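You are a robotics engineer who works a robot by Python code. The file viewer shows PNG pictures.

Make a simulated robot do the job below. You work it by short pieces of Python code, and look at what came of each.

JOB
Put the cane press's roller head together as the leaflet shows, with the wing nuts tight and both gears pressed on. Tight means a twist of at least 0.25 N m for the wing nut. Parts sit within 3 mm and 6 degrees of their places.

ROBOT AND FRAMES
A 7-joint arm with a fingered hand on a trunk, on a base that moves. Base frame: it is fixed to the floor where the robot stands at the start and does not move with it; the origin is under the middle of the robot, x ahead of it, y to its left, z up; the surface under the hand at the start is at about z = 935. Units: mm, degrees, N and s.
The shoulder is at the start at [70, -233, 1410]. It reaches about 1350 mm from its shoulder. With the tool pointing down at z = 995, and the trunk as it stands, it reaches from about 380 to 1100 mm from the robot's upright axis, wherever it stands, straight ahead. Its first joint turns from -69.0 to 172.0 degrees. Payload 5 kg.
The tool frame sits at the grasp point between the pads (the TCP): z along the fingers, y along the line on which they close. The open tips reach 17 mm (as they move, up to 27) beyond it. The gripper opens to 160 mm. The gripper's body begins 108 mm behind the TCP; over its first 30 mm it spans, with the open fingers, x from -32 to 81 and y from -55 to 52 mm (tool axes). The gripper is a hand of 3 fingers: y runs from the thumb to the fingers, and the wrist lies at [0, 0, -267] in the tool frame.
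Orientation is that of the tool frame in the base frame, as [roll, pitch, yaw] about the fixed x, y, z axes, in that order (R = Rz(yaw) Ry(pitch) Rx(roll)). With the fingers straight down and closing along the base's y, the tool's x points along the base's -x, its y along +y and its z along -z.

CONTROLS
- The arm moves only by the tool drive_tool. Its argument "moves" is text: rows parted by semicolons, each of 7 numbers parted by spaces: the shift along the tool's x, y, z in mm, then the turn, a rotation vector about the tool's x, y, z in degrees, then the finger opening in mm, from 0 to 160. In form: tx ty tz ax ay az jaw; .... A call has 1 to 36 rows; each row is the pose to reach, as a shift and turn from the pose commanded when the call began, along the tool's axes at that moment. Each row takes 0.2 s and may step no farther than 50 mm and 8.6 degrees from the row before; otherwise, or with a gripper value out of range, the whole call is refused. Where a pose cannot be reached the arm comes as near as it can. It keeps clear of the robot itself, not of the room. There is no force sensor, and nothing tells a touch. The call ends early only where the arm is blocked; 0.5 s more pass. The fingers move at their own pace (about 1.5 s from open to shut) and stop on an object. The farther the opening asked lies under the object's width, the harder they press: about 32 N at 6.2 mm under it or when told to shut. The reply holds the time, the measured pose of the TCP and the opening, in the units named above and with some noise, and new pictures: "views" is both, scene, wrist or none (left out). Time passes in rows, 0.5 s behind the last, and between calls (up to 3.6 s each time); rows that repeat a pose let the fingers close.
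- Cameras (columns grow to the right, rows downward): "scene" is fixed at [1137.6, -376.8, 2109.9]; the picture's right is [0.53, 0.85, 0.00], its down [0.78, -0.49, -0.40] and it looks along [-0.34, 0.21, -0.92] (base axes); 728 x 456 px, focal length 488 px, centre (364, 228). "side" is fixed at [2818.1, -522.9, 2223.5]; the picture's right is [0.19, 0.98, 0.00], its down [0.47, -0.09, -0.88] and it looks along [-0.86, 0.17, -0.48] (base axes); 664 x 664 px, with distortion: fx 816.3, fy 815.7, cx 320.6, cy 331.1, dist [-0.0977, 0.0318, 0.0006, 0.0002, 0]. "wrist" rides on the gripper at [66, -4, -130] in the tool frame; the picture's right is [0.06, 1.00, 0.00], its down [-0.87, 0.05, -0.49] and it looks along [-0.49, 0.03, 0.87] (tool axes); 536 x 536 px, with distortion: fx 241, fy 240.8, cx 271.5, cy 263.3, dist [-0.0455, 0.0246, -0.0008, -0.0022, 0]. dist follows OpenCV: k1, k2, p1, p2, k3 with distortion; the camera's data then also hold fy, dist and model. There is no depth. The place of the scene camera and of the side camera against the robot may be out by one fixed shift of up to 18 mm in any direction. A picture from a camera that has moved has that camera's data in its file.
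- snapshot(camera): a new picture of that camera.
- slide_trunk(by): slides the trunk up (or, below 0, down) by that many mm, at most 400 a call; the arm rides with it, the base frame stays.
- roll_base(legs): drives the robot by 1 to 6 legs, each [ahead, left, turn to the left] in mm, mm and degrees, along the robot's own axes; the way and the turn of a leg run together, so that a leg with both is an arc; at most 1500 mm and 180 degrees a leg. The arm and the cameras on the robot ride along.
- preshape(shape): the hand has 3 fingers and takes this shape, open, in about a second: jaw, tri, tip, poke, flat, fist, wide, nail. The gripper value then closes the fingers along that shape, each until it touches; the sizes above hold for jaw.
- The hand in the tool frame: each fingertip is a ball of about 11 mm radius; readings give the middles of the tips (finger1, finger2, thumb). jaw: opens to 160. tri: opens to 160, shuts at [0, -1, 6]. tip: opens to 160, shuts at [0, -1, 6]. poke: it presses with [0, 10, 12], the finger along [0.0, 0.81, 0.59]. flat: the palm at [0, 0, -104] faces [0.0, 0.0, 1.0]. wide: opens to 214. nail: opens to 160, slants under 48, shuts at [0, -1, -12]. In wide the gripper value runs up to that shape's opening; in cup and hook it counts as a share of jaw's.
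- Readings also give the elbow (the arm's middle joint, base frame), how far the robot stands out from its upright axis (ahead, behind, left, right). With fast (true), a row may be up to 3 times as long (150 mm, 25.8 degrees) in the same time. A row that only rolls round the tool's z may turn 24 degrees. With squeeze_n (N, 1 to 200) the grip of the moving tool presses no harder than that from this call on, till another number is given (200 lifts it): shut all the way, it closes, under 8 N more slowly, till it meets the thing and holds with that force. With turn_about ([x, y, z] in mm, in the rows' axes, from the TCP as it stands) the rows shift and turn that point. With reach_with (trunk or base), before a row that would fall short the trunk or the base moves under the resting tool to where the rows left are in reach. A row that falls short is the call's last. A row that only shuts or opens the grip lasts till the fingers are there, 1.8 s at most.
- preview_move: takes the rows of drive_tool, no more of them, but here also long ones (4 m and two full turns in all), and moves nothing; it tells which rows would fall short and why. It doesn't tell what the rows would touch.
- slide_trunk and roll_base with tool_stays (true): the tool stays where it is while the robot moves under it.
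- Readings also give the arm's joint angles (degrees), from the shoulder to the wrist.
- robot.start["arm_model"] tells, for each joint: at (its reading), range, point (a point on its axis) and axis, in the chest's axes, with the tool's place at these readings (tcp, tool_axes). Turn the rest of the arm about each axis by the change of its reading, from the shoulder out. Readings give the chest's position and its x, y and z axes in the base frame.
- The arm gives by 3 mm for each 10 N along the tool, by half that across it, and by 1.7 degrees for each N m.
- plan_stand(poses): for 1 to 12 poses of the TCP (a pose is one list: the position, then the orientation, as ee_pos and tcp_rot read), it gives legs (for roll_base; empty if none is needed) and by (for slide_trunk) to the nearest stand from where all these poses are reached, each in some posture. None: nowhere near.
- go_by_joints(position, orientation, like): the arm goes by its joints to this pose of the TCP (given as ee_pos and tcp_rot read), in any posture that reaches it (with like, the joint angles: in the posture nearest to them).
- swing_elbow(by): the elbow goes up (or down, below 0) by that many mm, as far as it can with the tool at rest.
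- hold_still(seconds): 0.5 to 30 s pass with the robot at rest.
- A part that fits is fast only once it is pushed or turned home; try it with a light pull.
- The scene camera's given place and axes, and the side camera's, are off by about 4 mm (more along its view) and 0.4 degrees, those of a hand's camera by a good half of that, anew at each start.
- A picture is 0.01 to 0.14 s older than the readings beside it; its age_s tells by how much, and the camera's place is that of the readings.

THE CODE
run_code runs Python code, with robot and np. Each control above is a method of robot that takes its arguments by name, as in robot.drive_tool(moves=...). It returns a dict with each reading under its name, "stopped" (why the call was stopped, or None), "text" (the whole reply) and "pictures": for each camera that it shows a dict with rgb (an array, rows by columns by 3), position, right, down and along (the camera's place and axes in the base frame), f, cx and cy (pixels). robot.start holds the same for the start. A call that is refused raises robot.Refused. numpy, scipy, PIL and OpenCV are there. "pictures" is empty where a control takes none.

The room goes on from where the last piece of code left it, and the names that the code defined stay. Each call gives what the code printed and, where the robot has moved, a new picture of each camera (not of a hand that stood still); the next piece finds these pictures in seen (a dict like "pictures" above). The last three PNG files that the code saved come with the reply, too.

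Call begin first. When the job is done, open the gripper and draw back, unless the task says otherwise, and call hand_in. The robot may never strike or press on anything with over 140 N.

Request:
begin()

```text
The code runs in /workdir/runs/start0.
time_s: 0.0
ee_pos: [673.2, 170.5, 1237.4]
tcp_rot: [179.9, -0.1, -180.0]
opening: 160.0
shape: jaw
fingertips: [[15.4, 90.0, 7.1], [-15.3, 90.2, 6.3], [0.2, -92.7, 4.8]]
joint angles: [115.8, 5.4, -99.6, 97.9, -79.4, 24.2, 92.6]
elbow: [577.8, -250.1, 1649.3]
trunk travel left (down, up): [-800.0, 140.0]
robot x, y, heading: [-0.3, 1.2, 0.1]
stands out: [725.0, 280.0, 280.0, 324.0]
chest position: [7.5, -1.5, 1410.4]
chest axes: [[1.0, 0.0, -0.0048], [0.0, 1.0, 0.0013], [0.0048, -0.0013, 1.0]]
at 0 s; pictures: scene, wrist, side
```

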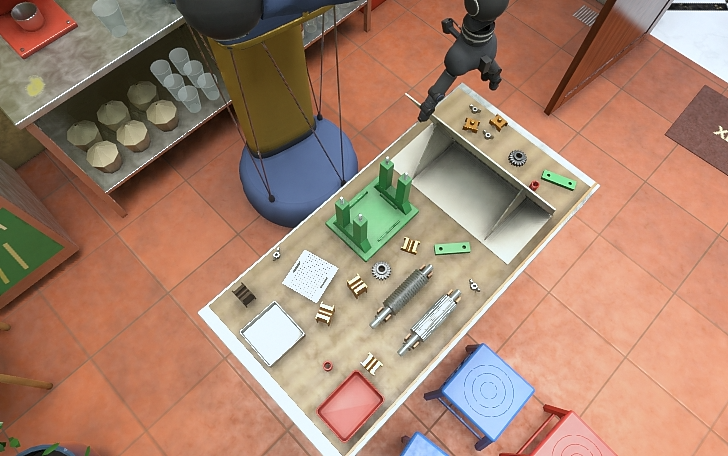

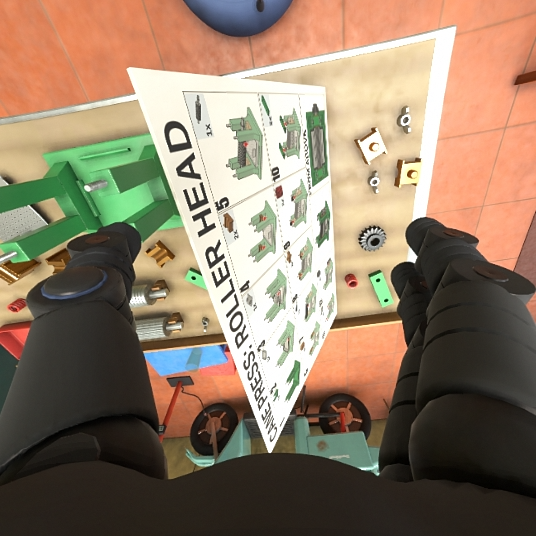

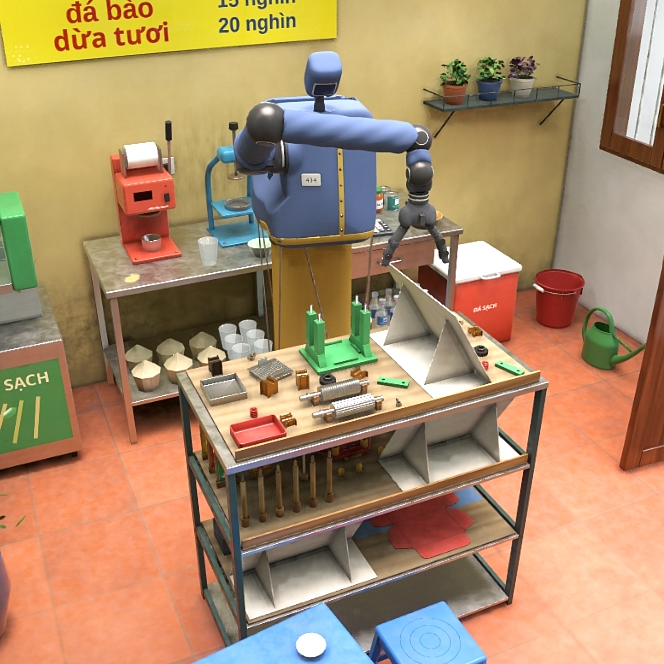

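```python
import numpy as np, cv2, json
from PIL import Image
print(robot.start.keys())
print(robot.start['arm_model'])
for k,p in robot.start['pictures'].items():
    print(k,{a:(b if a!='rgb' else b.shape) for a,b in p.items()})
def crop(rgb,box,s,name):
    im=Image.fromarray(np.asarray(rgb).astype(np.uint8)).crop(box)
    im=im.resize((int(im.width*s),int(im.height*s)),Image.LANCZOS); im.save(name)
P=robot.start['pictures']
crop(P['scene']['rgb'],(190,70,610,456),3,'a.png')
crop(P['side']['rgb'],(170,250,560,500),3,'b.png')
crop(P['wrist']['rgb'],(100,40,460,470),3,'c.png')
```

```text
dict_keys(['stopped', 'text', 'time_s', 'ee_pos', 'tcp_rot', 'opening', 'shape', 'fingertips', 'joint angles', 'elbow', 'trunk travel left (down, up)', 'robot x, y, heading', 'stands out', 'chest position', 'chest axes', 'pictures', 'arm_model'])
{'at': [115.77, 5.36, -99.59, 97.86, -79.39, 24.23, 92.61], 'range': [[-66.0, 170.0], [-23.0, 147.0], [-147.0, 147.0], [2.0, 144.0], [-84.0, 84.0], [-115.0, 115.0], [-172.0, 172.0]], 'point': [[63.3, -143.4, 1.0], [63.3, -231.3, 1.2], [214.0, -247.0, 74.8], [571.5, -246.5, 242.6], [619.3, 172.9, 186.5], [658.7, 174.6, 100.9], [659.2, 174.5, 46.0]], 'axis': [[0.0, -1.0, 0.0013], [0.4391, -0.0012, -0.8984], [0.8945, -0.0929, 0.4373], [-0.419, 0.167, 0.8925], [0.9074, 0.0422, 0.4181], [-0.0455, 0.999, -0.0021], [0.0086, -0.0017, -1.0]], 'slides': [False, False, False, False, False, False, False], 'tcp': [661.0, 174.1, -165.8], 'tool_axes': [[-1.0, 0.0, -0.0086], [0.0, 1.0, -0.0017], [0.0086, -0.0017, -1.0]]}
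scene {'position': array([1137.6, -376.8, 2109.9]), 'right': array([0.5328, 0.8462, 0.    ]), 'down': array([ 0.7765, -0.4889, -0.3975]), 'along': array([-0.3363,  0.2118, -0.9176]), 'f': 488.5, 'cx': 364.0, 'cy': 228.0, 'age_s': 0.047, 'rgb': (456, 728, 3)}
wrist {'position': array([ 606.5,  166.7, 1367.8]), 'right': array([-6.200e-02,  9.981e-01,  2.000e-04]), 'down': array([0.8695, 0.0539, 0.4909]), 'along': array([ 0.4899,  0.0305, -0.8713]), 'f': 241.0, 'cx': 271.5, 'cy': 263.3, 'fy': 240.8, 'dist': array([-0.0455,  0.0246, -0.0008, -0.0022,  0.    ]), 'model': 'radial', 'age_s': 0.053, 'rgb': (536, 536, 3)}
side {'position': array([2818.1, -522.9, 2223.5]), 'right': array([0.1924, 0.9813, 0.    ]), 'down': array([ 0.4729, -0.0927, -0.8762]), 'along': array([-0.8599,  0.1686, -0.4819]), 'f': 816.3, 'cx': 320.6, 'cy': 331.1, 'fy': 815.7, 'dist': array([-0.0977,  0.0318,  0.0006,  0.0002,  0.    ]), 'model': 'radial', 'age_s': 0.038, 'rgb': (664, 664, 3)}
at 0 s; pictures: a.png, b.png, c.png
```

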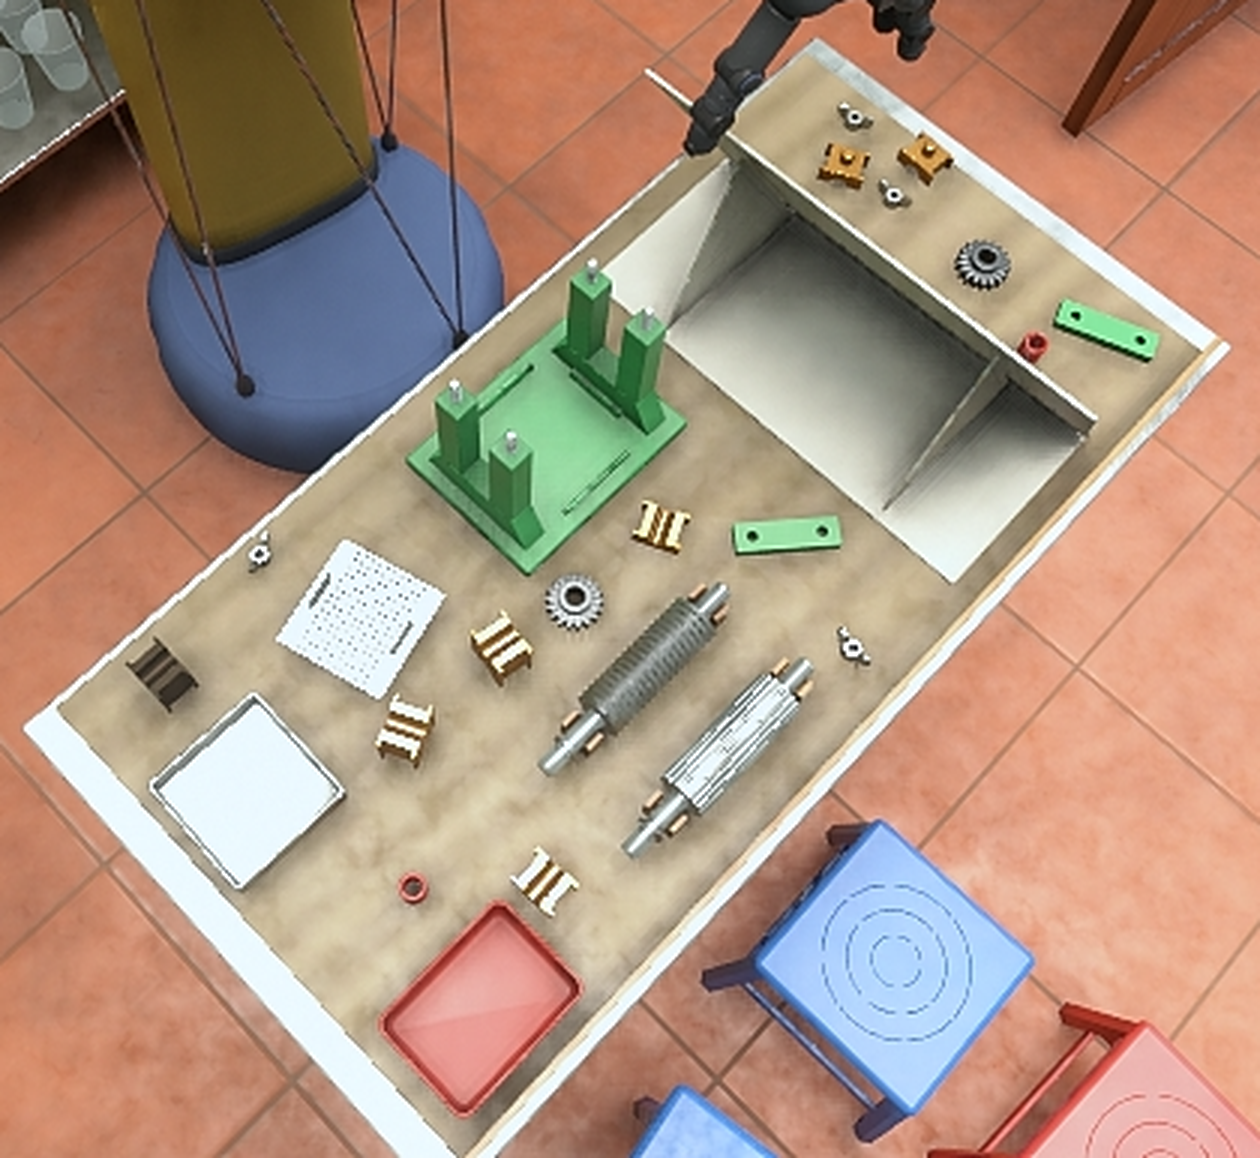

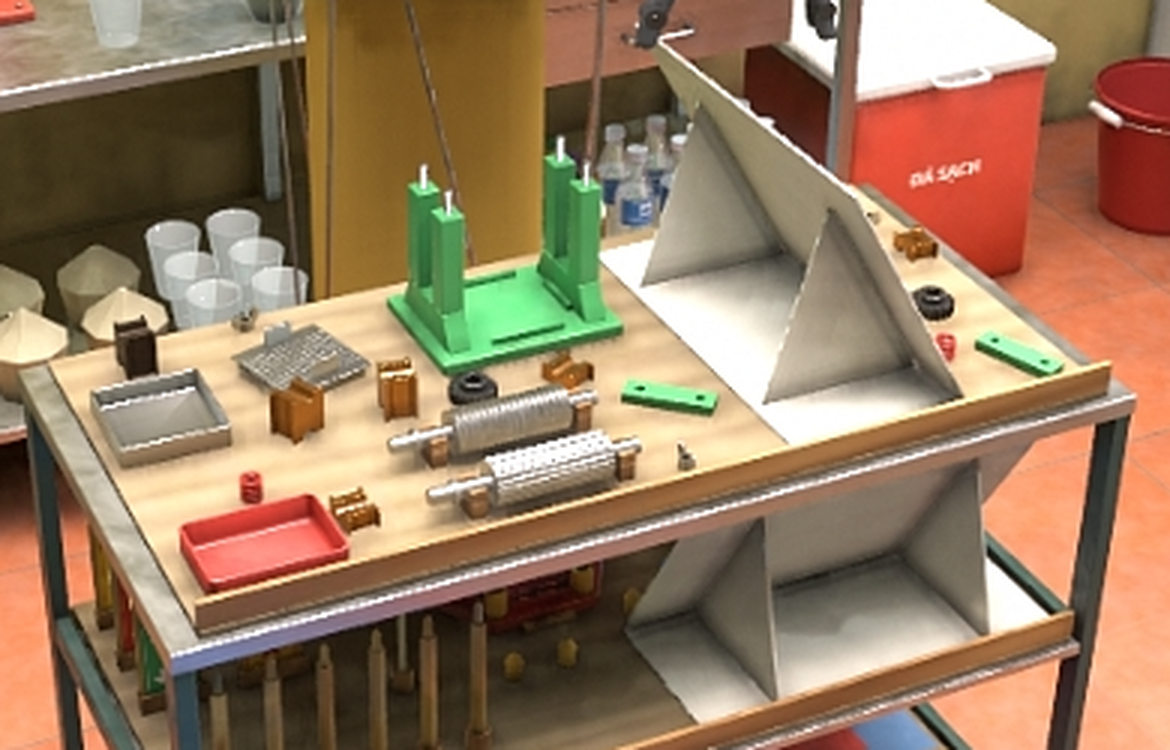

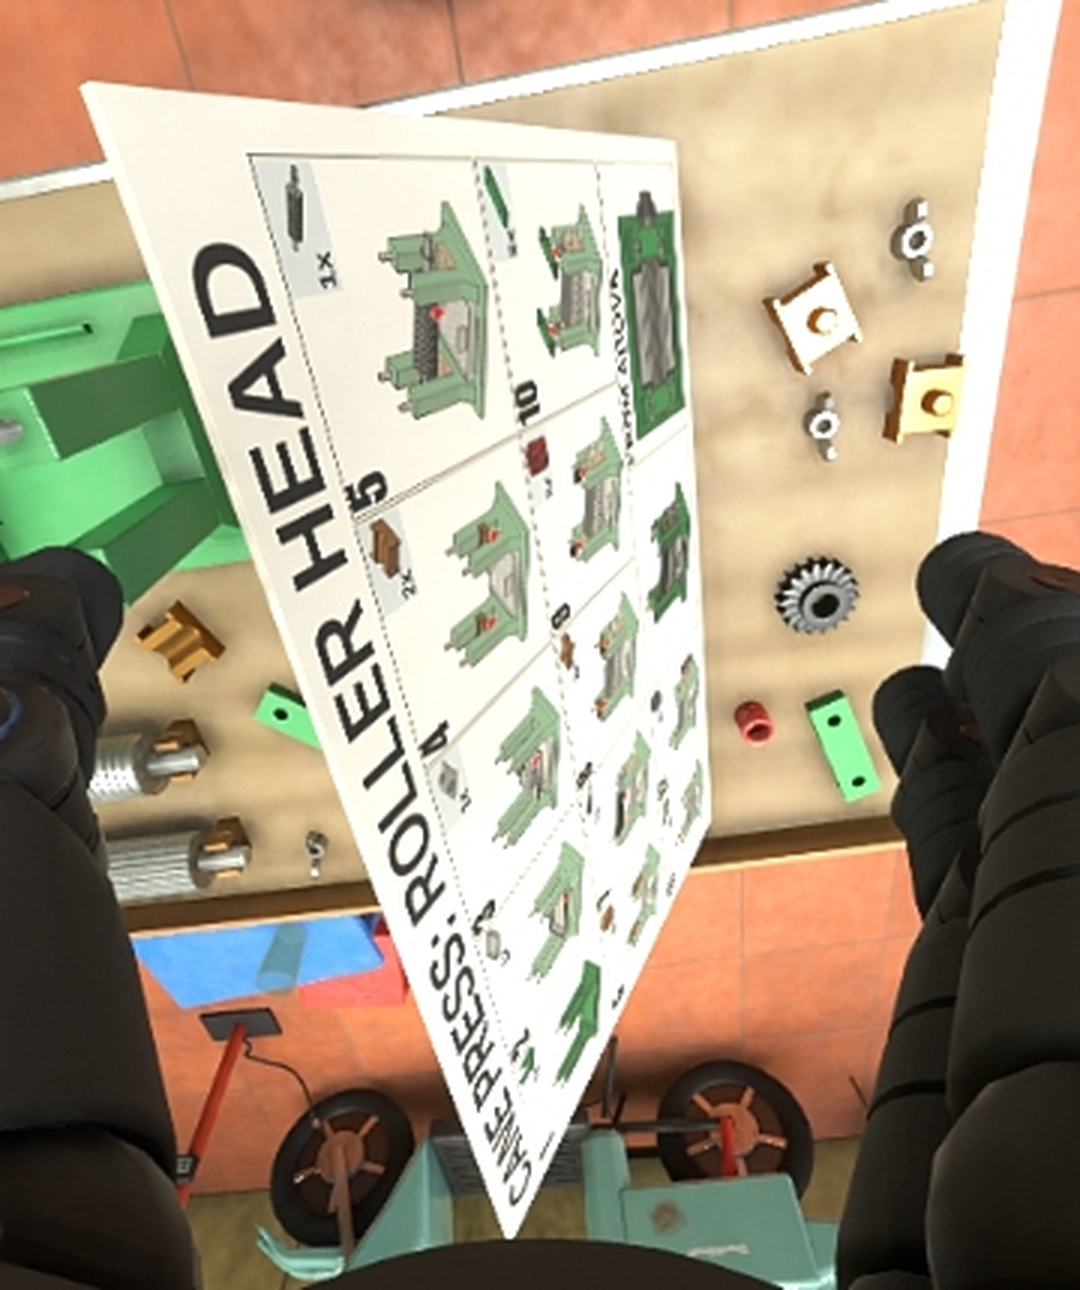

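```python
import time
from scipy.spatial.transform import Rotation as Rot, Slerp
from PIL import ImageDraw
def K_of(p): return np.array([[p['f'],0,p['cx']],[0,p.get('fy',p['f']),p['cy']],[0,0,1.]])
def D_of(p): return np.array(p.get('dist',np.zeros(5)),float)
def Rc(p):
    M=np.array([p['right'],p['down'],p['along']],float).T
    U,_,Vt=np.linalg.svd(M); return U@Vt
def ray(p,uv):
    n=cv2.undistortPointsIter(np.array([[uv]],float),K_of(p),D_of(p),None,None,(3,50,1e-9))[0,0]
    d=Rc(p)@np.array([n[0],n[1],1.]); return np.array(p['position'],float),d/np.linalg.norm(d)
def onz(p,uv,z):
    o,d=ray(p,uv); return o+d*(z-o[2])/d[2]
def proj(p,X):
    X=np.atleast_2d(np.array(X,float)); c=(X-p['position'])@Rc(p)
    uv,_=cv2.projectPoints(c.reshape(-1,1,3),np.zeros(3),np.zeros(3),K_of(p),D_of(p)); return uv.reshape(-1,2)
def tri(obs):
    A=np.zeros((3,3));b=np.zeros(3)
    for p,uv in obs:
        o,d=ray(p,uv);M=np.eye(3)-np.outer(d,d);A+=M;b+=M@o
    X=np.linalg.solve(A,b)
    return X,[float(np.round(np.linalg.norm(proj(p,X)[0]-uv),2)) for p,uv in obs]
np.set_printoptions(precision=1,suppress=True,linewidth=160)
S0,W0,D0=P['scene'],P['wrist'],P['side']
sc=lambda x,y:(190+(x+.5)/3-.5,70+(y+.5)/3-.5)
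sd=lambda x,y:(170+(x+.5)/3-.5,250+(y+.5)/3-.5)
wr=lambda x,y:(100+(x+.5)/3-.5,40+(y+.5)/3-.5)
print('top near',tri([(S0,sc(647,72)),(D0,sd(657,42)),(W0,wr(85,84))]))
print('top far',tri([(S0,sc(1095,420)),(D0,sd(855,195)),(W0,wr(510,1238))]))
print('bot near',onz(W0,wr(677,142),935),'bot far',onz(W0,wr(712,820),935))
for n,a,b in [('stud',(456,386),(423,167)),('stud',(511,436),(448,193)),('stud',(592,263),(561,139)),('stud',(647,312),(587,166))]:
    print(n,tri([(S0,sc(*a)),(D0,sd(*b))]))
for n,a in dict(t1=(25,728),t2=(815,40),t3=(1228,347),tray=(248,790),sieve=(360,618),dark=(162,675),b1=(405,732),b2=(500,648),b3=(660,527),b4=(545,880),g1=(574,600),g2=(983,264),spr1=(413,887),spr2=(1033,347),bar1=(787,535),bar2=(1107,330),n1=(259,553),n2=(853,648),n3=(854,117),n4=(893,194),u1=(845,165),u2=(926,157),r1=(650,665),r2=(735,742),red=(482,1005)).items():
    print(n,onz(S0,sc(*a),945))
```

```text
top near (array([ 582.1,  103.1, 1200.4]), [6.84, 9.14, 32.13])
top far (array([ 985.9,  191.2, 1210.8]), [5.38, 4.22, 4.32])
bot near [546.2 243.3 935. ] bot far [974.3 344.  935. ]
stud (array([ 684.6, -143. , 1117.5]), [3.66, 2.8])
stud (array([ 741.6, -129.2, 1116. ]), [3.87, 2.97])
stud (array([ 646.5,    6.2, 1114.4]), [3.92, 3.03])
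stud (array([ 705.3,   19.1, 1111.5]), [3.94, 3.06])
t1 [ 684.8 -566.   945. ]
t2 [466.5 388.8 945. ]
t3 [942.5 496.1 945. ]
tray [ 824.7 -437.3  945. ]
sieve [ 748.  -291.6  945. ]
dark [ 704.1 -452.8  945. ]
b1 [ 850.8 -308.5  945. ]
b2 [ 832.  -206.7  945. ]
b3 [813.8 -34.8 945. ]
b4 [1008.6 -275.5  945. ]
g1 [ 829.6 -132.5  945. ]
g2 [757.3 364.9 945. ]
spr1 [ 958.8 -364.5  945. ]
spr2 [849.  347.6 945. ]
bar1 [877.4  52.6 945. ]
bar2 [871.2 415.6 945. ]
n1 [ 652.4 -335.4  945. ]
n2 [987.   39.4 945. ]
n3 [561.6 364.8 945. ]
n4 [652. 342. 945.]
u1 [601.6 323.6 945. ]
u2 [635.5 394.7 945. ]
r1 [ 909.8 -110.3  945. ]
r2 [999.  -88.4 945. ]
red [1060.3 -364.4  945. ]
at 0 s; pictures: none, as the robot has not moved
```

```python
def Rrpy(r): return Rot.from_euler('xyz',r,degrees=True).as_matrix()
def rpy(R): return Rot.from_matrix(R).as_euler('xyz',degrees=True)
def Rz(a): return Rot.from_euler('z',a,degrees=True).as_matrix()
def Ry(a): return Rot.from_euler('y',a,degrees=True).as_matrix()
def Rx(a): return Rot.from_euler('x',a,degrees=True).as_matrix()
def Rdown(xdir,pitch=0,roll=0):
    # tool z down, tool x at azimuth xdir; pitch about tool y (+: z leans toward tool +x)
    return Rz(xdir)@np.diag([1.,-1,-1])@Ry(pitch)@Rx(roll)
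class St: pass
st=St(); st.last=robot.start; st.p=np.array(robot.start['ee_pos']); st.R=Rrpy(robot.start['tcp_rot']); st.jaw=160.
def meas(r=None):
    r=r or st.last; return np.array(r['ee_pos'],float),Rrpy(r['tcp_rot'])
def resync():
    st.p,st.R=meas()
def rows_for(wps,step=40,astep=7.5):
    # wps: list of (p,R,jaw)
    out=[];p0,R0=st.p,st.R
    for (p,R,j) in wps:
        p=np.array(p,float);rv=Rot.from_matrix(R0.T@R).as_rotvec()
        pure=np.linalg.norm(rv[:2])<1e-6 and np.linalg.norm(p-p0)<1e-6
        n=max(1,int(np.ceil(max(np.linalg.norm(p-p0)/step,np.degrees(np.linalg.norm(rv))/astep)-1e-9)))
        for i in range(1,n+1):
            out.append((p0+(p-p0)*i/n,R0@Rot.from_rotvec(rv*i/n).as_matrix(),j))
        p0,R0=p,R
    return out
def fmt(rows):
    s=[]
    for p,R,j in rows:
        t=st.R.T@(p-st.p);a=np.degrees(Rot.from_matrix(st.R.T@R).as_rotvec())
        s.append(' '.join('%.3f'%v for v in [*t,*a,j]))
    return '; '.join(s)
def show(r=None):
    r=r or st.last; p,R=meas(r)
    e=np.degrees(Rot.from_matrix(R@st.R.T).as_rotvec())
    print('t',r['time_s'],'pos',p,'err',p-st.p,'rerr',np.round(e,2),'open',r['opening'],'q',np.array(r['joint angles']),'stop',r['stopped'])
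def preview(p,R,jaw=None):
    r=robot.preview_move(moves=fmt([(np.array(p,float),R,st.jaw if jaw is None else jaw)])); print(r['text']); return r
print(rpy(Rdown(180)))
for xd,pit in [(103,0),(103,-20),(120,-20)]:
    preview([740,400,1180],Rdown(xd,pit))
```

```text
[180.   0. 180.]
every row is in reach
fingertips at the last pose, as now bent (base frame): [[823.0, 436.0, 1174.0], [829.0, 407.0, 1174.0], [649.0, 381.0, 1175.0]]
would fall short: row 1 (row 1: joint 2, 5 at its end (1 is at the shoulder); short by 72.0 mm and 23.0 degrees; no clear posture reaches the last pose from here; it does with the base 0.0 mm ahead and 200.0 to the left; it does with the tool turned by [29.0, 7.0, 0.0] degrees about the base axes; with reach_with the robot looks for a place from which the rows are in reach)
fingertips at the last pose, as now bent (base frame): [[823.0, 433.0, 1169.0], [830.0, 406.0, 1179.0], [649.0, 379.0, 1176.0]]
would fall short: row 1 (row 1: joint 2, 5 at its end (1 is at the shoulder); short by 58.0 mm and 15.0 degrees; no clear posture reaches the last pose from here; it does with the base 0.0 mm ahead and 100.0 to the left; it does with the tool turned by [14.0, -3.0, 4.0] degrees about the base axes; with reach_with the robot looks for a place from which the rows are in reach)
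fingertips at the last pose, as now bent (base frame): [[811.0, 456.0, 1169.0], [825.0, 432.0, 1179.0], [660.0, 354.0, 1176.0]]
at 0 s; pictures: scene, wrist, side
```

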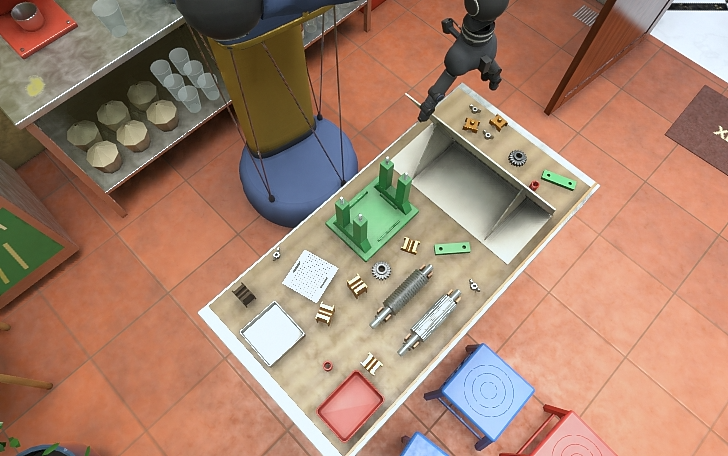

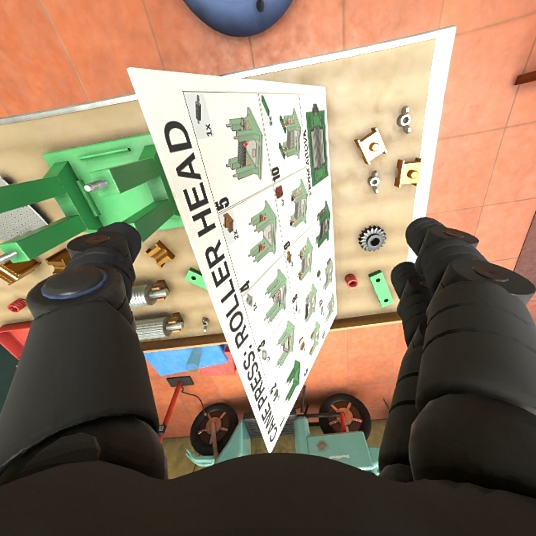

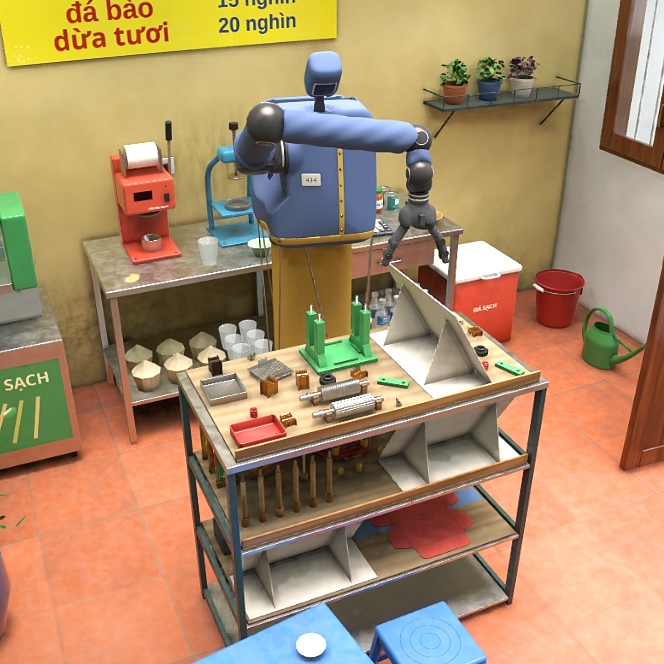

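```python
def run_rows(rows,views='none',verbose=True,**kw):
    r=None
    for i in range(0,len(rows),36):
        ch=rows[i:i+36]; last=i+36>=len(rows)
        a=dict(moves=fmt(ch),**kw)
        if last and views!='none': a['views']=views
        r=robot.drive_tool(**a); st.last=r
        st.p,st.R,st.jaw=np.array(ch[-1][0],float),ch[-1][1],ch[-1][2]
        if r['stopped'] or 'short' in r['text']:
            print('!!',r['text']); show(r); resync(); st.fail=True; return r
    st.fail=False
    if verbose: show(r)
    return r
def go(p=None,R=None,jaw=None,step=40,astep=7.5,hold=0,**kw):
    p=st.p if p is None else np.array(p,float); R=st.R if R is None else R; jaw=st.jaw if jaw is None else jaw
    rows=rows_for([(p,R,jaw)],step,astep); rows+= [rows[-1]]*hold
    return run_rows(rows,**kw)
def path(wps,step=40,astep=7.5,hold=0,**kw):
    w=[];R=st.R;j=st.jaw
    for x in wps:
        if len(x)==3 and np.isscalar(x[0]): x=(x,)
        if len(x)>1 and x[1] is not None: R=x[1]
        if len(x)>2 and x[2] is not None: j=x[2]
        w.append((np.array(x[0],float),R,j))
    rows=rows_for(w,step,astep); rows+=[rows[-1]]*hold
    return run_rows(rows,**kw)
PIC={}
def snap(name,cam='wrist'):
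    r=robot.snapshot(camera=cam); p=r['pictures'][cam]; p['ee']=meas(r) if 'ee_pos' in r else meas(); p['cmd']=(st.p.copy(),st.R.copy()); PIC[name]=p; return p
r=path([[673,170,1290],([720,390,1290],Rdown(105))])
print(r['text'])
p=snap('L0'); print(p['ee'])
```

```text
t 3.9 pos [ 716.3  391.2 1289.5] err [-3.7  1.2 -0.5] rerr [-0.2 -0.1 -0.1] open 160.1 q [ 123.3  -21.  -109.7   62.7  -76.1   41.7  158.5] stop None
time_s: 3.9
ee_pos: [716.3, 391.2, 1289.5]
tcp_rot: [-180.0, 0.2, 104.9]
opening: 160.1
shape: jaw
fingertips: [[14.7, 90.2, 6.2], [-15.1, 90.3, 6.3], [0.2, -92.7, 4.8]]
joint angles: [123.3, -21.0, -109.7, 62.7, -76.1, 41.7, 158.5]
elbow: [506.3, 2.4, 1679.1]
joints allow a turn about the tool's z of: [10.0, -10.0]
trunk travel left (down, up): [-800.0, 140.0]
robot x, y, heading: [-0.3, 1.2, 0.1]
stands out: [823.0, 280.0, 480.0, 322.0]
chest position: [6.7, -0.5, 1410.0]
chest axes: [[1.0, 0.0001, -0.0045], [-0.0001, 1.0, -0.0004], [0.0045, 0.0004, 1.0]]
(array([ 716.3,  391.2, 1289.5]), array([[-0.3,  1. ,  0. ],
       [ 1. ,  0.3, -0. ],
       [-0. , -0. , -1. ]]))
at 4 s; pictures: scene, wrist, side
```

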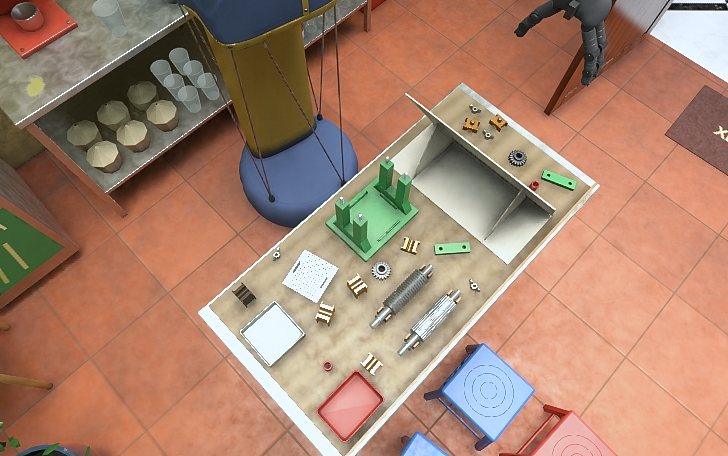

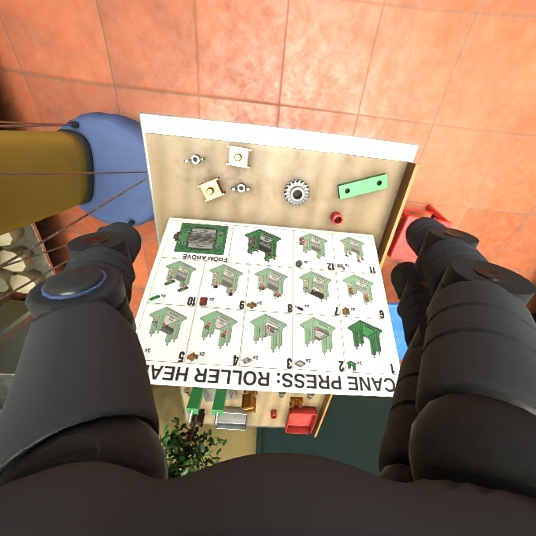

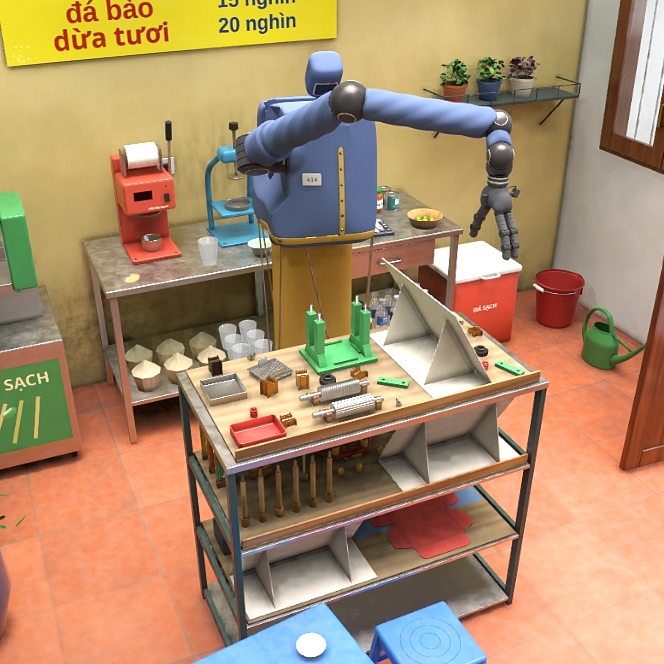

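```python
L0=PIC['L0']
crop(L0['rgb'],(120,100,440,440),4,'a.png')
print(tri([(W0,wr(677,142)),(L0,(169.5,217.5))]))
print(tri([(W0,wr(712,820)),(L0,(373.5,234.5))]))
print(tri([(W0,wr(916,240)),(L0,(195.5,160))]))
print(tri([(W0,wr(825,425)),(L0,(241,188))]))
print(tri([(W0,wr(825,603)),(L0,(297,190))]))
go([730,350,1130],views='none')
p=snap('L1')
```

```text
(array([549.7, 239.7, 953.7]), [0.82, 0.51])
(array([961.6, 337.6, 950.5]), [0.15, 0.16])
(array([581.5, 364.4, 957. ]), [1.03, 0.75])
(array([671.8, 342.4, 957.1]), [0.57, 0.47])
(array([775.2, 371.7, 957.3]), [0.9, 0.87])
t 5.4 pos [ 729.6  352.1 1129.6] err [-0.4  2.1 -0.4] rerr [-0.2 -0.1 -0.1] open 160.1 q [ 112.7  -16.5 -112.9   71.9  -68.3   29.3  164.7] stop None
at 5 s; pictures: scene, wrist, side, a.png
```

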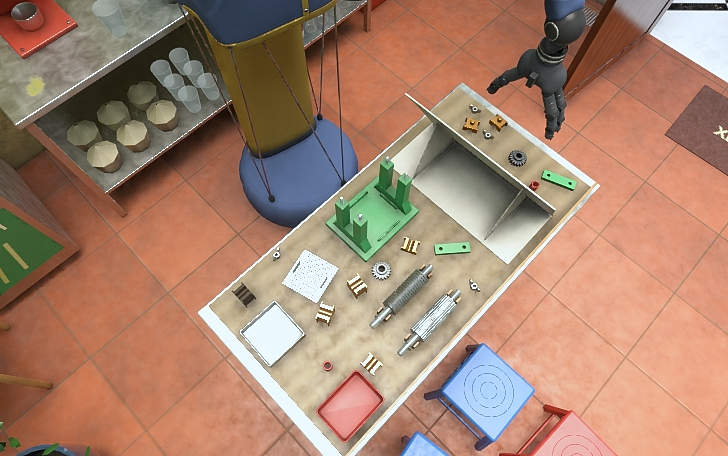

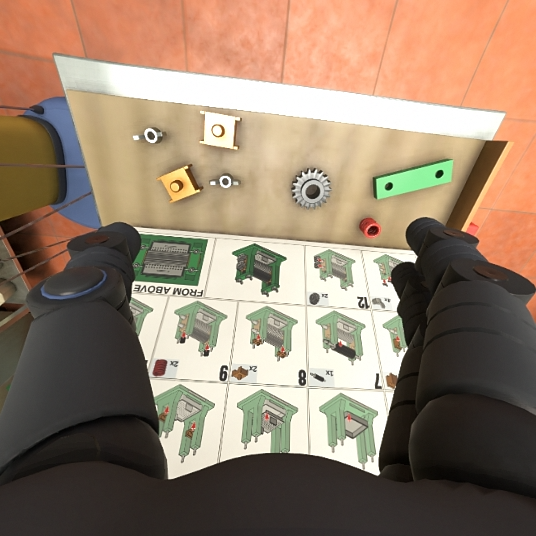

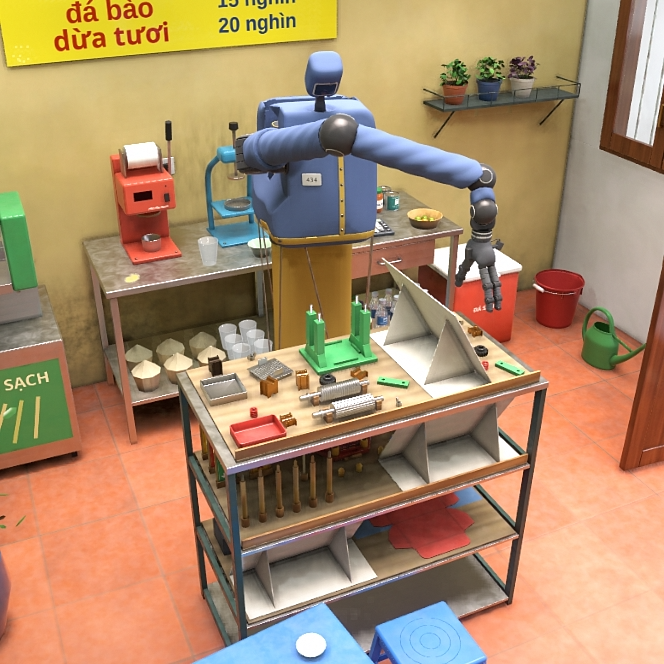

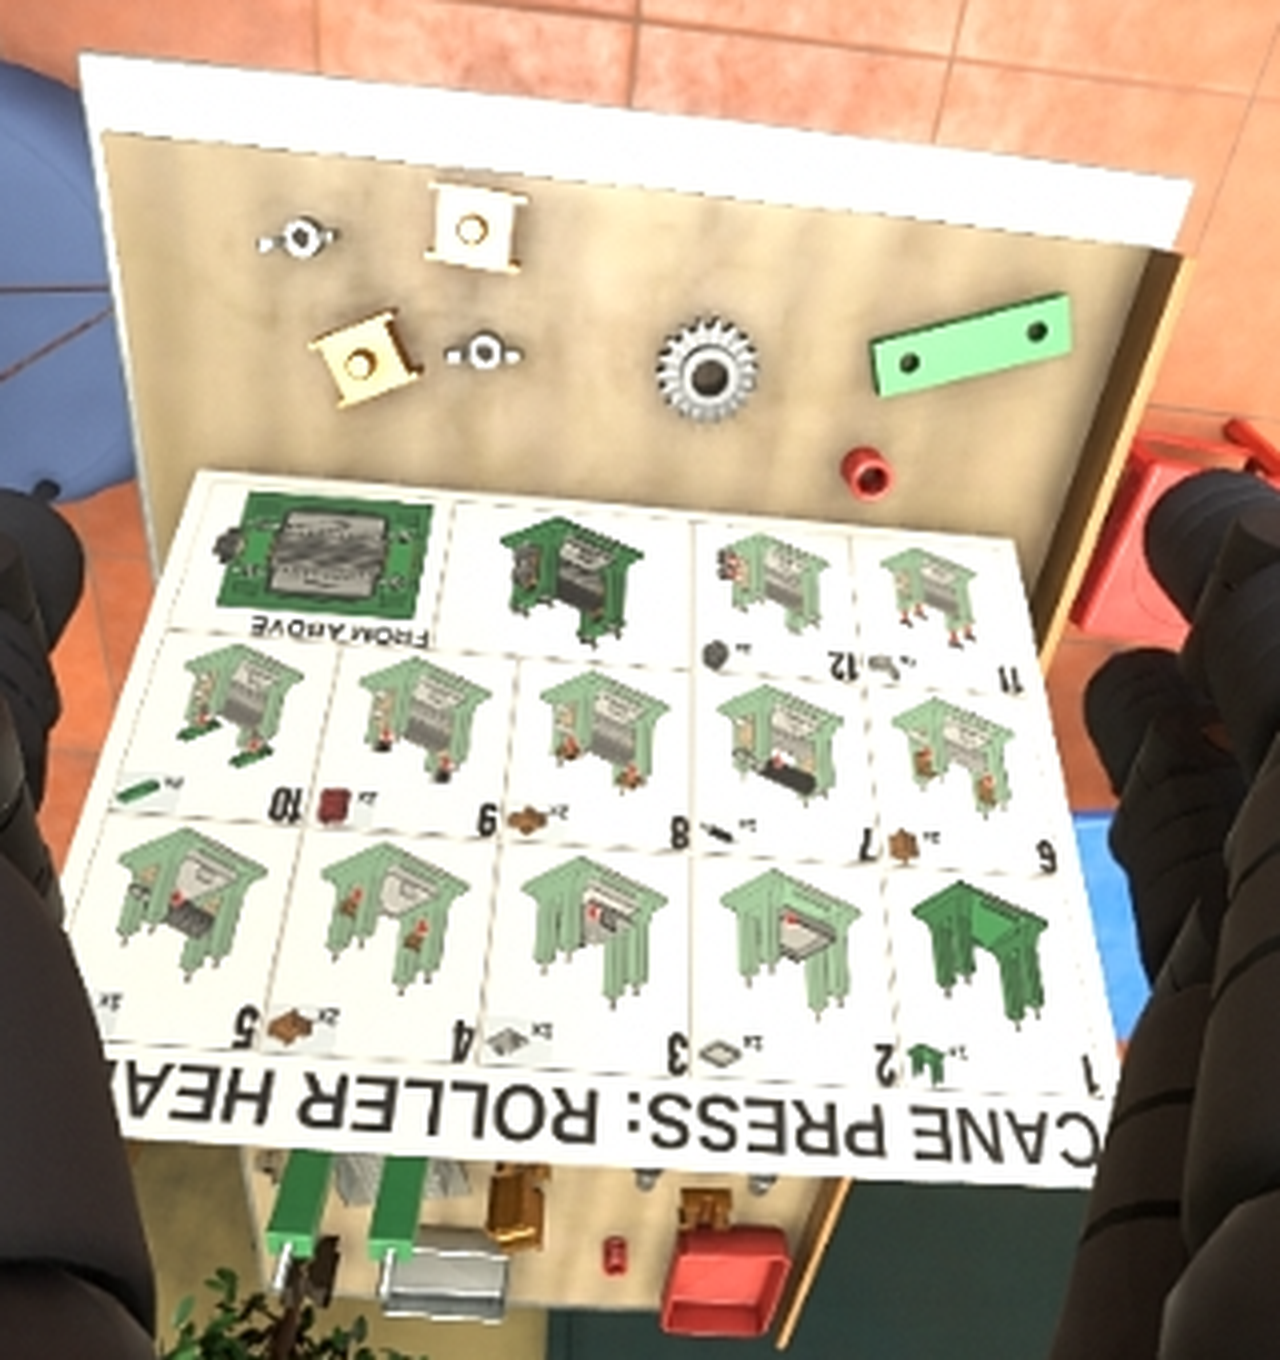

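```python
L1=PIC['L1']
l0=lambda x,y:(120+(x+.5)/4-.5,100+(y+.5)/4-.5)
A,_=tri([(W0,wr(677,142)),(L0,l0(198,471))]);B,_=tri([(W0,wr(712,820)),(L0,l0(1013,540))])
# grid crossing points seen in both L0 and L1
pts=[]
for a,b in [(l0(692,676),(306.5,306.5)),(l0(692,858),(308,387)),(l0(500,844),(228,382)),(l0(520,660),(238,301))]:
    X,e=tri([(L0,a),(L1,b)]);print(X,e);pts.append(X)
u=(A-B);u[2]=0;u/=np.linalg.norm(u)  # reading direction
nh=np.array([u[1],-u[0],0]);print(u*100,nh*100)
# top corners via W0 ray: vertical plane through bottom corner
for C,uv in [(A,wr(85,84)),(B,wr(510,1238))]:
    o,d=ray(W0,uv);t=((C-o)@u)/(d@u);T=o+t*d;print('top',T,np.degrees(np.arctan2(-(T-C)@nh,T[2]-C[2])),np.linalg.norm(T-C))
for X in pts: print(np.degrees(np.arctan2(-(X-A)@nh,X[2]-A[2])))
print(np.linalg.norm(A-B))
```

```text
[ 804.2  254.8 1042.7] [0.76, 1.19]
[ 816.   209.1 1112.4] [0.69, 1.13]
[ 738.1  187.8 1109.4] [0.3, 0.49]
[ 727.7  233.5 1036.6] [0.3, 0.47]
[-97.3 -23.1   0. ] [-23.1  97.3   0. ]
top [ 584.    93.8 1216.8] 29.70056554561396 302.652616136681
top [ 995.2  188.8 1211.5] 30.4153441516872 301.09990811293585
26.45680189765688
29.953336645731707
31.174279976972247
29.733885490743948
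422.0701787986609
at 5 s; pictures: none, as the robot has not moved
```

```python
LB=B.copy();LB[2]=952; Lu=u.copy(); Lv=-nh*np.sin(np.radians(30))+np.array([0,0,np.cos(np.radians(30))]); Ln=nh*np.cos(np.radians(30))+np.array([0,0,.5])
def Lpt(a,b,n=0): return LB+Lu*a+Lv*b+Ln*n
def warp(p,O,U,V,a0,a1,b0,b1,s,interp=cv2.INTER_CUBIC):
    aa,bb=np.meshgrid(np.arange(a0,a1,1/s),np.arange(b1,b0,-1/s))
    X=O+aa[...,None]*U+bb[...,None]*V
    c=(X-p['position'])@Rc(p);x=c[...,0]/c[...,2];y=c[...,1]/c[...,2]
    k=D_of(p);r2=x*x+y*y;f=1+k[0]*r2+k[1]*r2*r2+k[4]*r2**3
    xd=x*f+2*k[2]*x*y+k[3]*(r2+2*x*x);yd=y*f+k[2]*(r2+2*y*y)+2*k[3]*x*y
    uu=(xd*p['f']+p['cx']).astype(np.float32);vv=(yd*p.get('fy',p['f'])+p['cy']).astype(np.float32)
    uu[c[...,2]<=0]=-10
    return cv2.remap(np.asarray(p['rgb']).astype(np.uint8),uu,vv,interp)
def save(im,name): Image.fromarray(im).save(name)
Rl=Rdown(105)
for i,(a,b) in enumerate([(210,250),(130,250),(60,250)]):
    preview(Lpt(a,b,45),Rl)
for i,(a,b) in enumerate([(210,170),(60,170),(60,90),(360,90)]):
    print(Lpt(a,b,45));preview(Lpt(a,b,45),Rl)
```

```text
every row is in reach
fingertips at the last pose, as now bent (base frame): [[857.0, 244.0, 1186.0], [865.0, 215.0, 1186.0], [685.0, 183.0, 1187.0]]
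every row is in reach
fingertips at the last pose, as now bent (base frame): [[935.0, 263.0, 1186.0], [943.0, 234.0, 1186.0], [763.0, 201.0, 1187.0]]
every row is in reach
fingertips at the last pose, as now bent (base frame): [[1003.0, 279.0, 1186.0], [1011.0, 250.0, 1186.0], [831.0, 217.0, 1187.0]]
[ 766.3  243.9 1121.7]
every row is in reach
fingertips at the last pose, as now bent (base frame): [[848.0, 283.0, 1117.0], [856.0, 254.0, 1117.0], [676.0, 221.0, 1118.0]]
[ 912.3  278.5 1121.7]
every row is in reach
fingertips at the last pose, as now bent (base frame): [[994.0, 317.0, 1117.0], [1002.0, 289.0, 1117.0], [822.0, 256.0, 1118.0]]
[ 903.1  317.4 1052.4]
would fall short: row 1 (row 1: joint 2 at its end (1 is at the shoulder); short by 13.0 mm and 1.0 degrees; no clear posture reaches the last pose from here; it does with the base 100.0 mm ahead and 0.0 to the left; it does with the tool turned by [14.0, 4.0, 0.0] degrees about the base axes; with reach_with the robot looks for a place from which the rows are in reach)
fingertips at the last pose, as now bent (base frame): [[985.0, 356.0, 1048.0], [992.0, 327.0, 1048.0], [813.0, 295.0, 1048.0]]
[ 611.2  248.2 1052.4]
would fall short: row 1 (row 1: joint 5, 7 at its end (1 is at the shoulder); short by 12.0 mm and 0.0 degrees; another posture of the arm reaches the last pose; with reach_with the robot looks for a place from which the rows are in reach)
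fingertips at the last pose, as now bent (base frame): [[693.0, 287.0, 1047.0], [701.0, 258.0, 1047.0], [521.0, 226.0, 1048.0]]
at 5 s; pictures: scene, wrist, side
```

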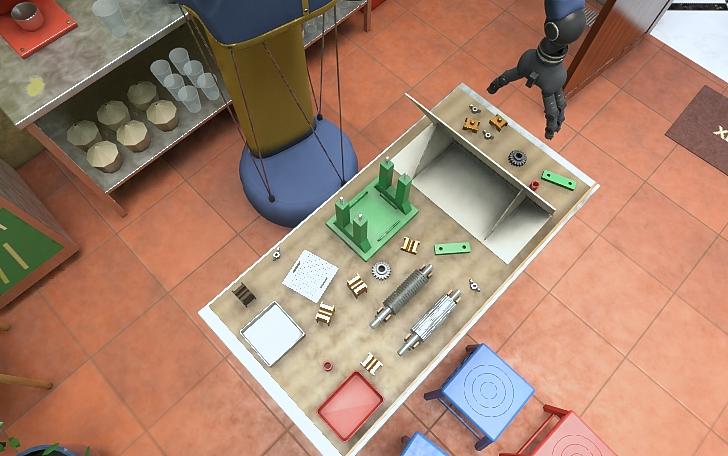

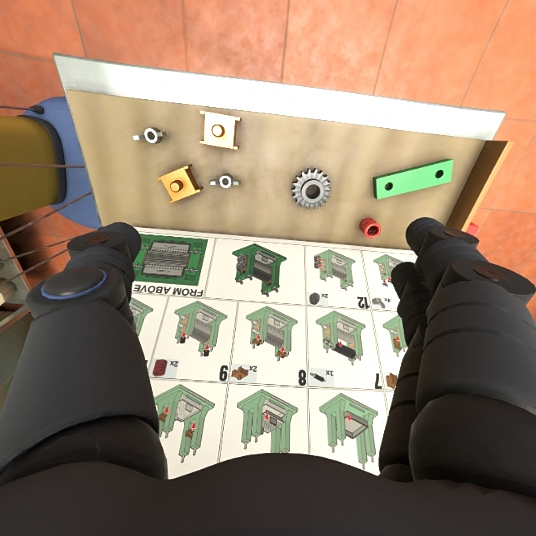

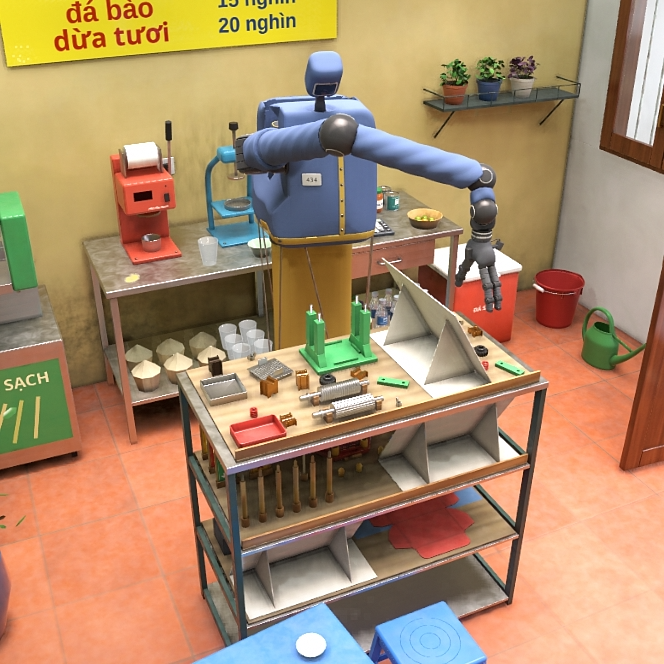

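```python
for a in [130,60,210,290,350]:
    Rl=Rdown(105 if a<250 else 112)
    go(Lpt(a,175,55 if a<250 else 68),Rl)
    if st.fail: break
    snap('La%d'%a)
ims=[warp(PIC['La%d'%a],LB,Lu,Lv,a0,a1,170,290,7) for a,a0,a1 in [(60,0,95),(130,85,180),(210,165,260),(290,245,340),(350,325,420)] if 'La%d'%a in PIC]
save(np.hstack(ims[:2]),'a.png');save(np.hstack(ims[2:4]),'b.png');save(ims[4],'c.png')
```

```text
t 7.4 pos [ 842.   270.6 1132.2] err [-0.8  2.3  1.1] rerr [-0.2 -0.1  0. ] open 160.1 q [ 111.9  -13.4 -120.4   63.   -67.1   34.4  152.7] stop None
t 8.2 pos [ 910.5  289.6 1131.5] err [-0.4  5.1  0.4] rerr [-0.1  0.4  0.1] open 160.1 q [ 108.3  -22.  -129.5   41.9  -69.4   45.4  141.3] stop None
t 9.6 pos [ 763.7  253.  1130.6] err [-1.2  3.1 -0.5] rerr [-0.  -0.3 -0.1] open 160.1 q [ 113.2   -7.  -114.    79.5  -67.5   27.   162.1] stop None
t 11.2 pos [ 682.3  244.9 1138.9] err [-2.2  2.5  1.3] rerr [ 0.2 -0.1 -0. ] open 160.1 q [ 114.9   -4.  -110.4   92.4  -66.6   23.5  164.9] stop None
t 12.2 pos [ 626.4  230.6 1138.2] err [0.3 2.1 0.6] rerr [ 0.2 -0.1 -0.1] open 160.1 q [ 115.2   -1.9 -107.9  101.   -66.8   20.8  171.4] stop None
at 12 s; pictures: scene, wrist, side, a.png, b.png, c.png
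```

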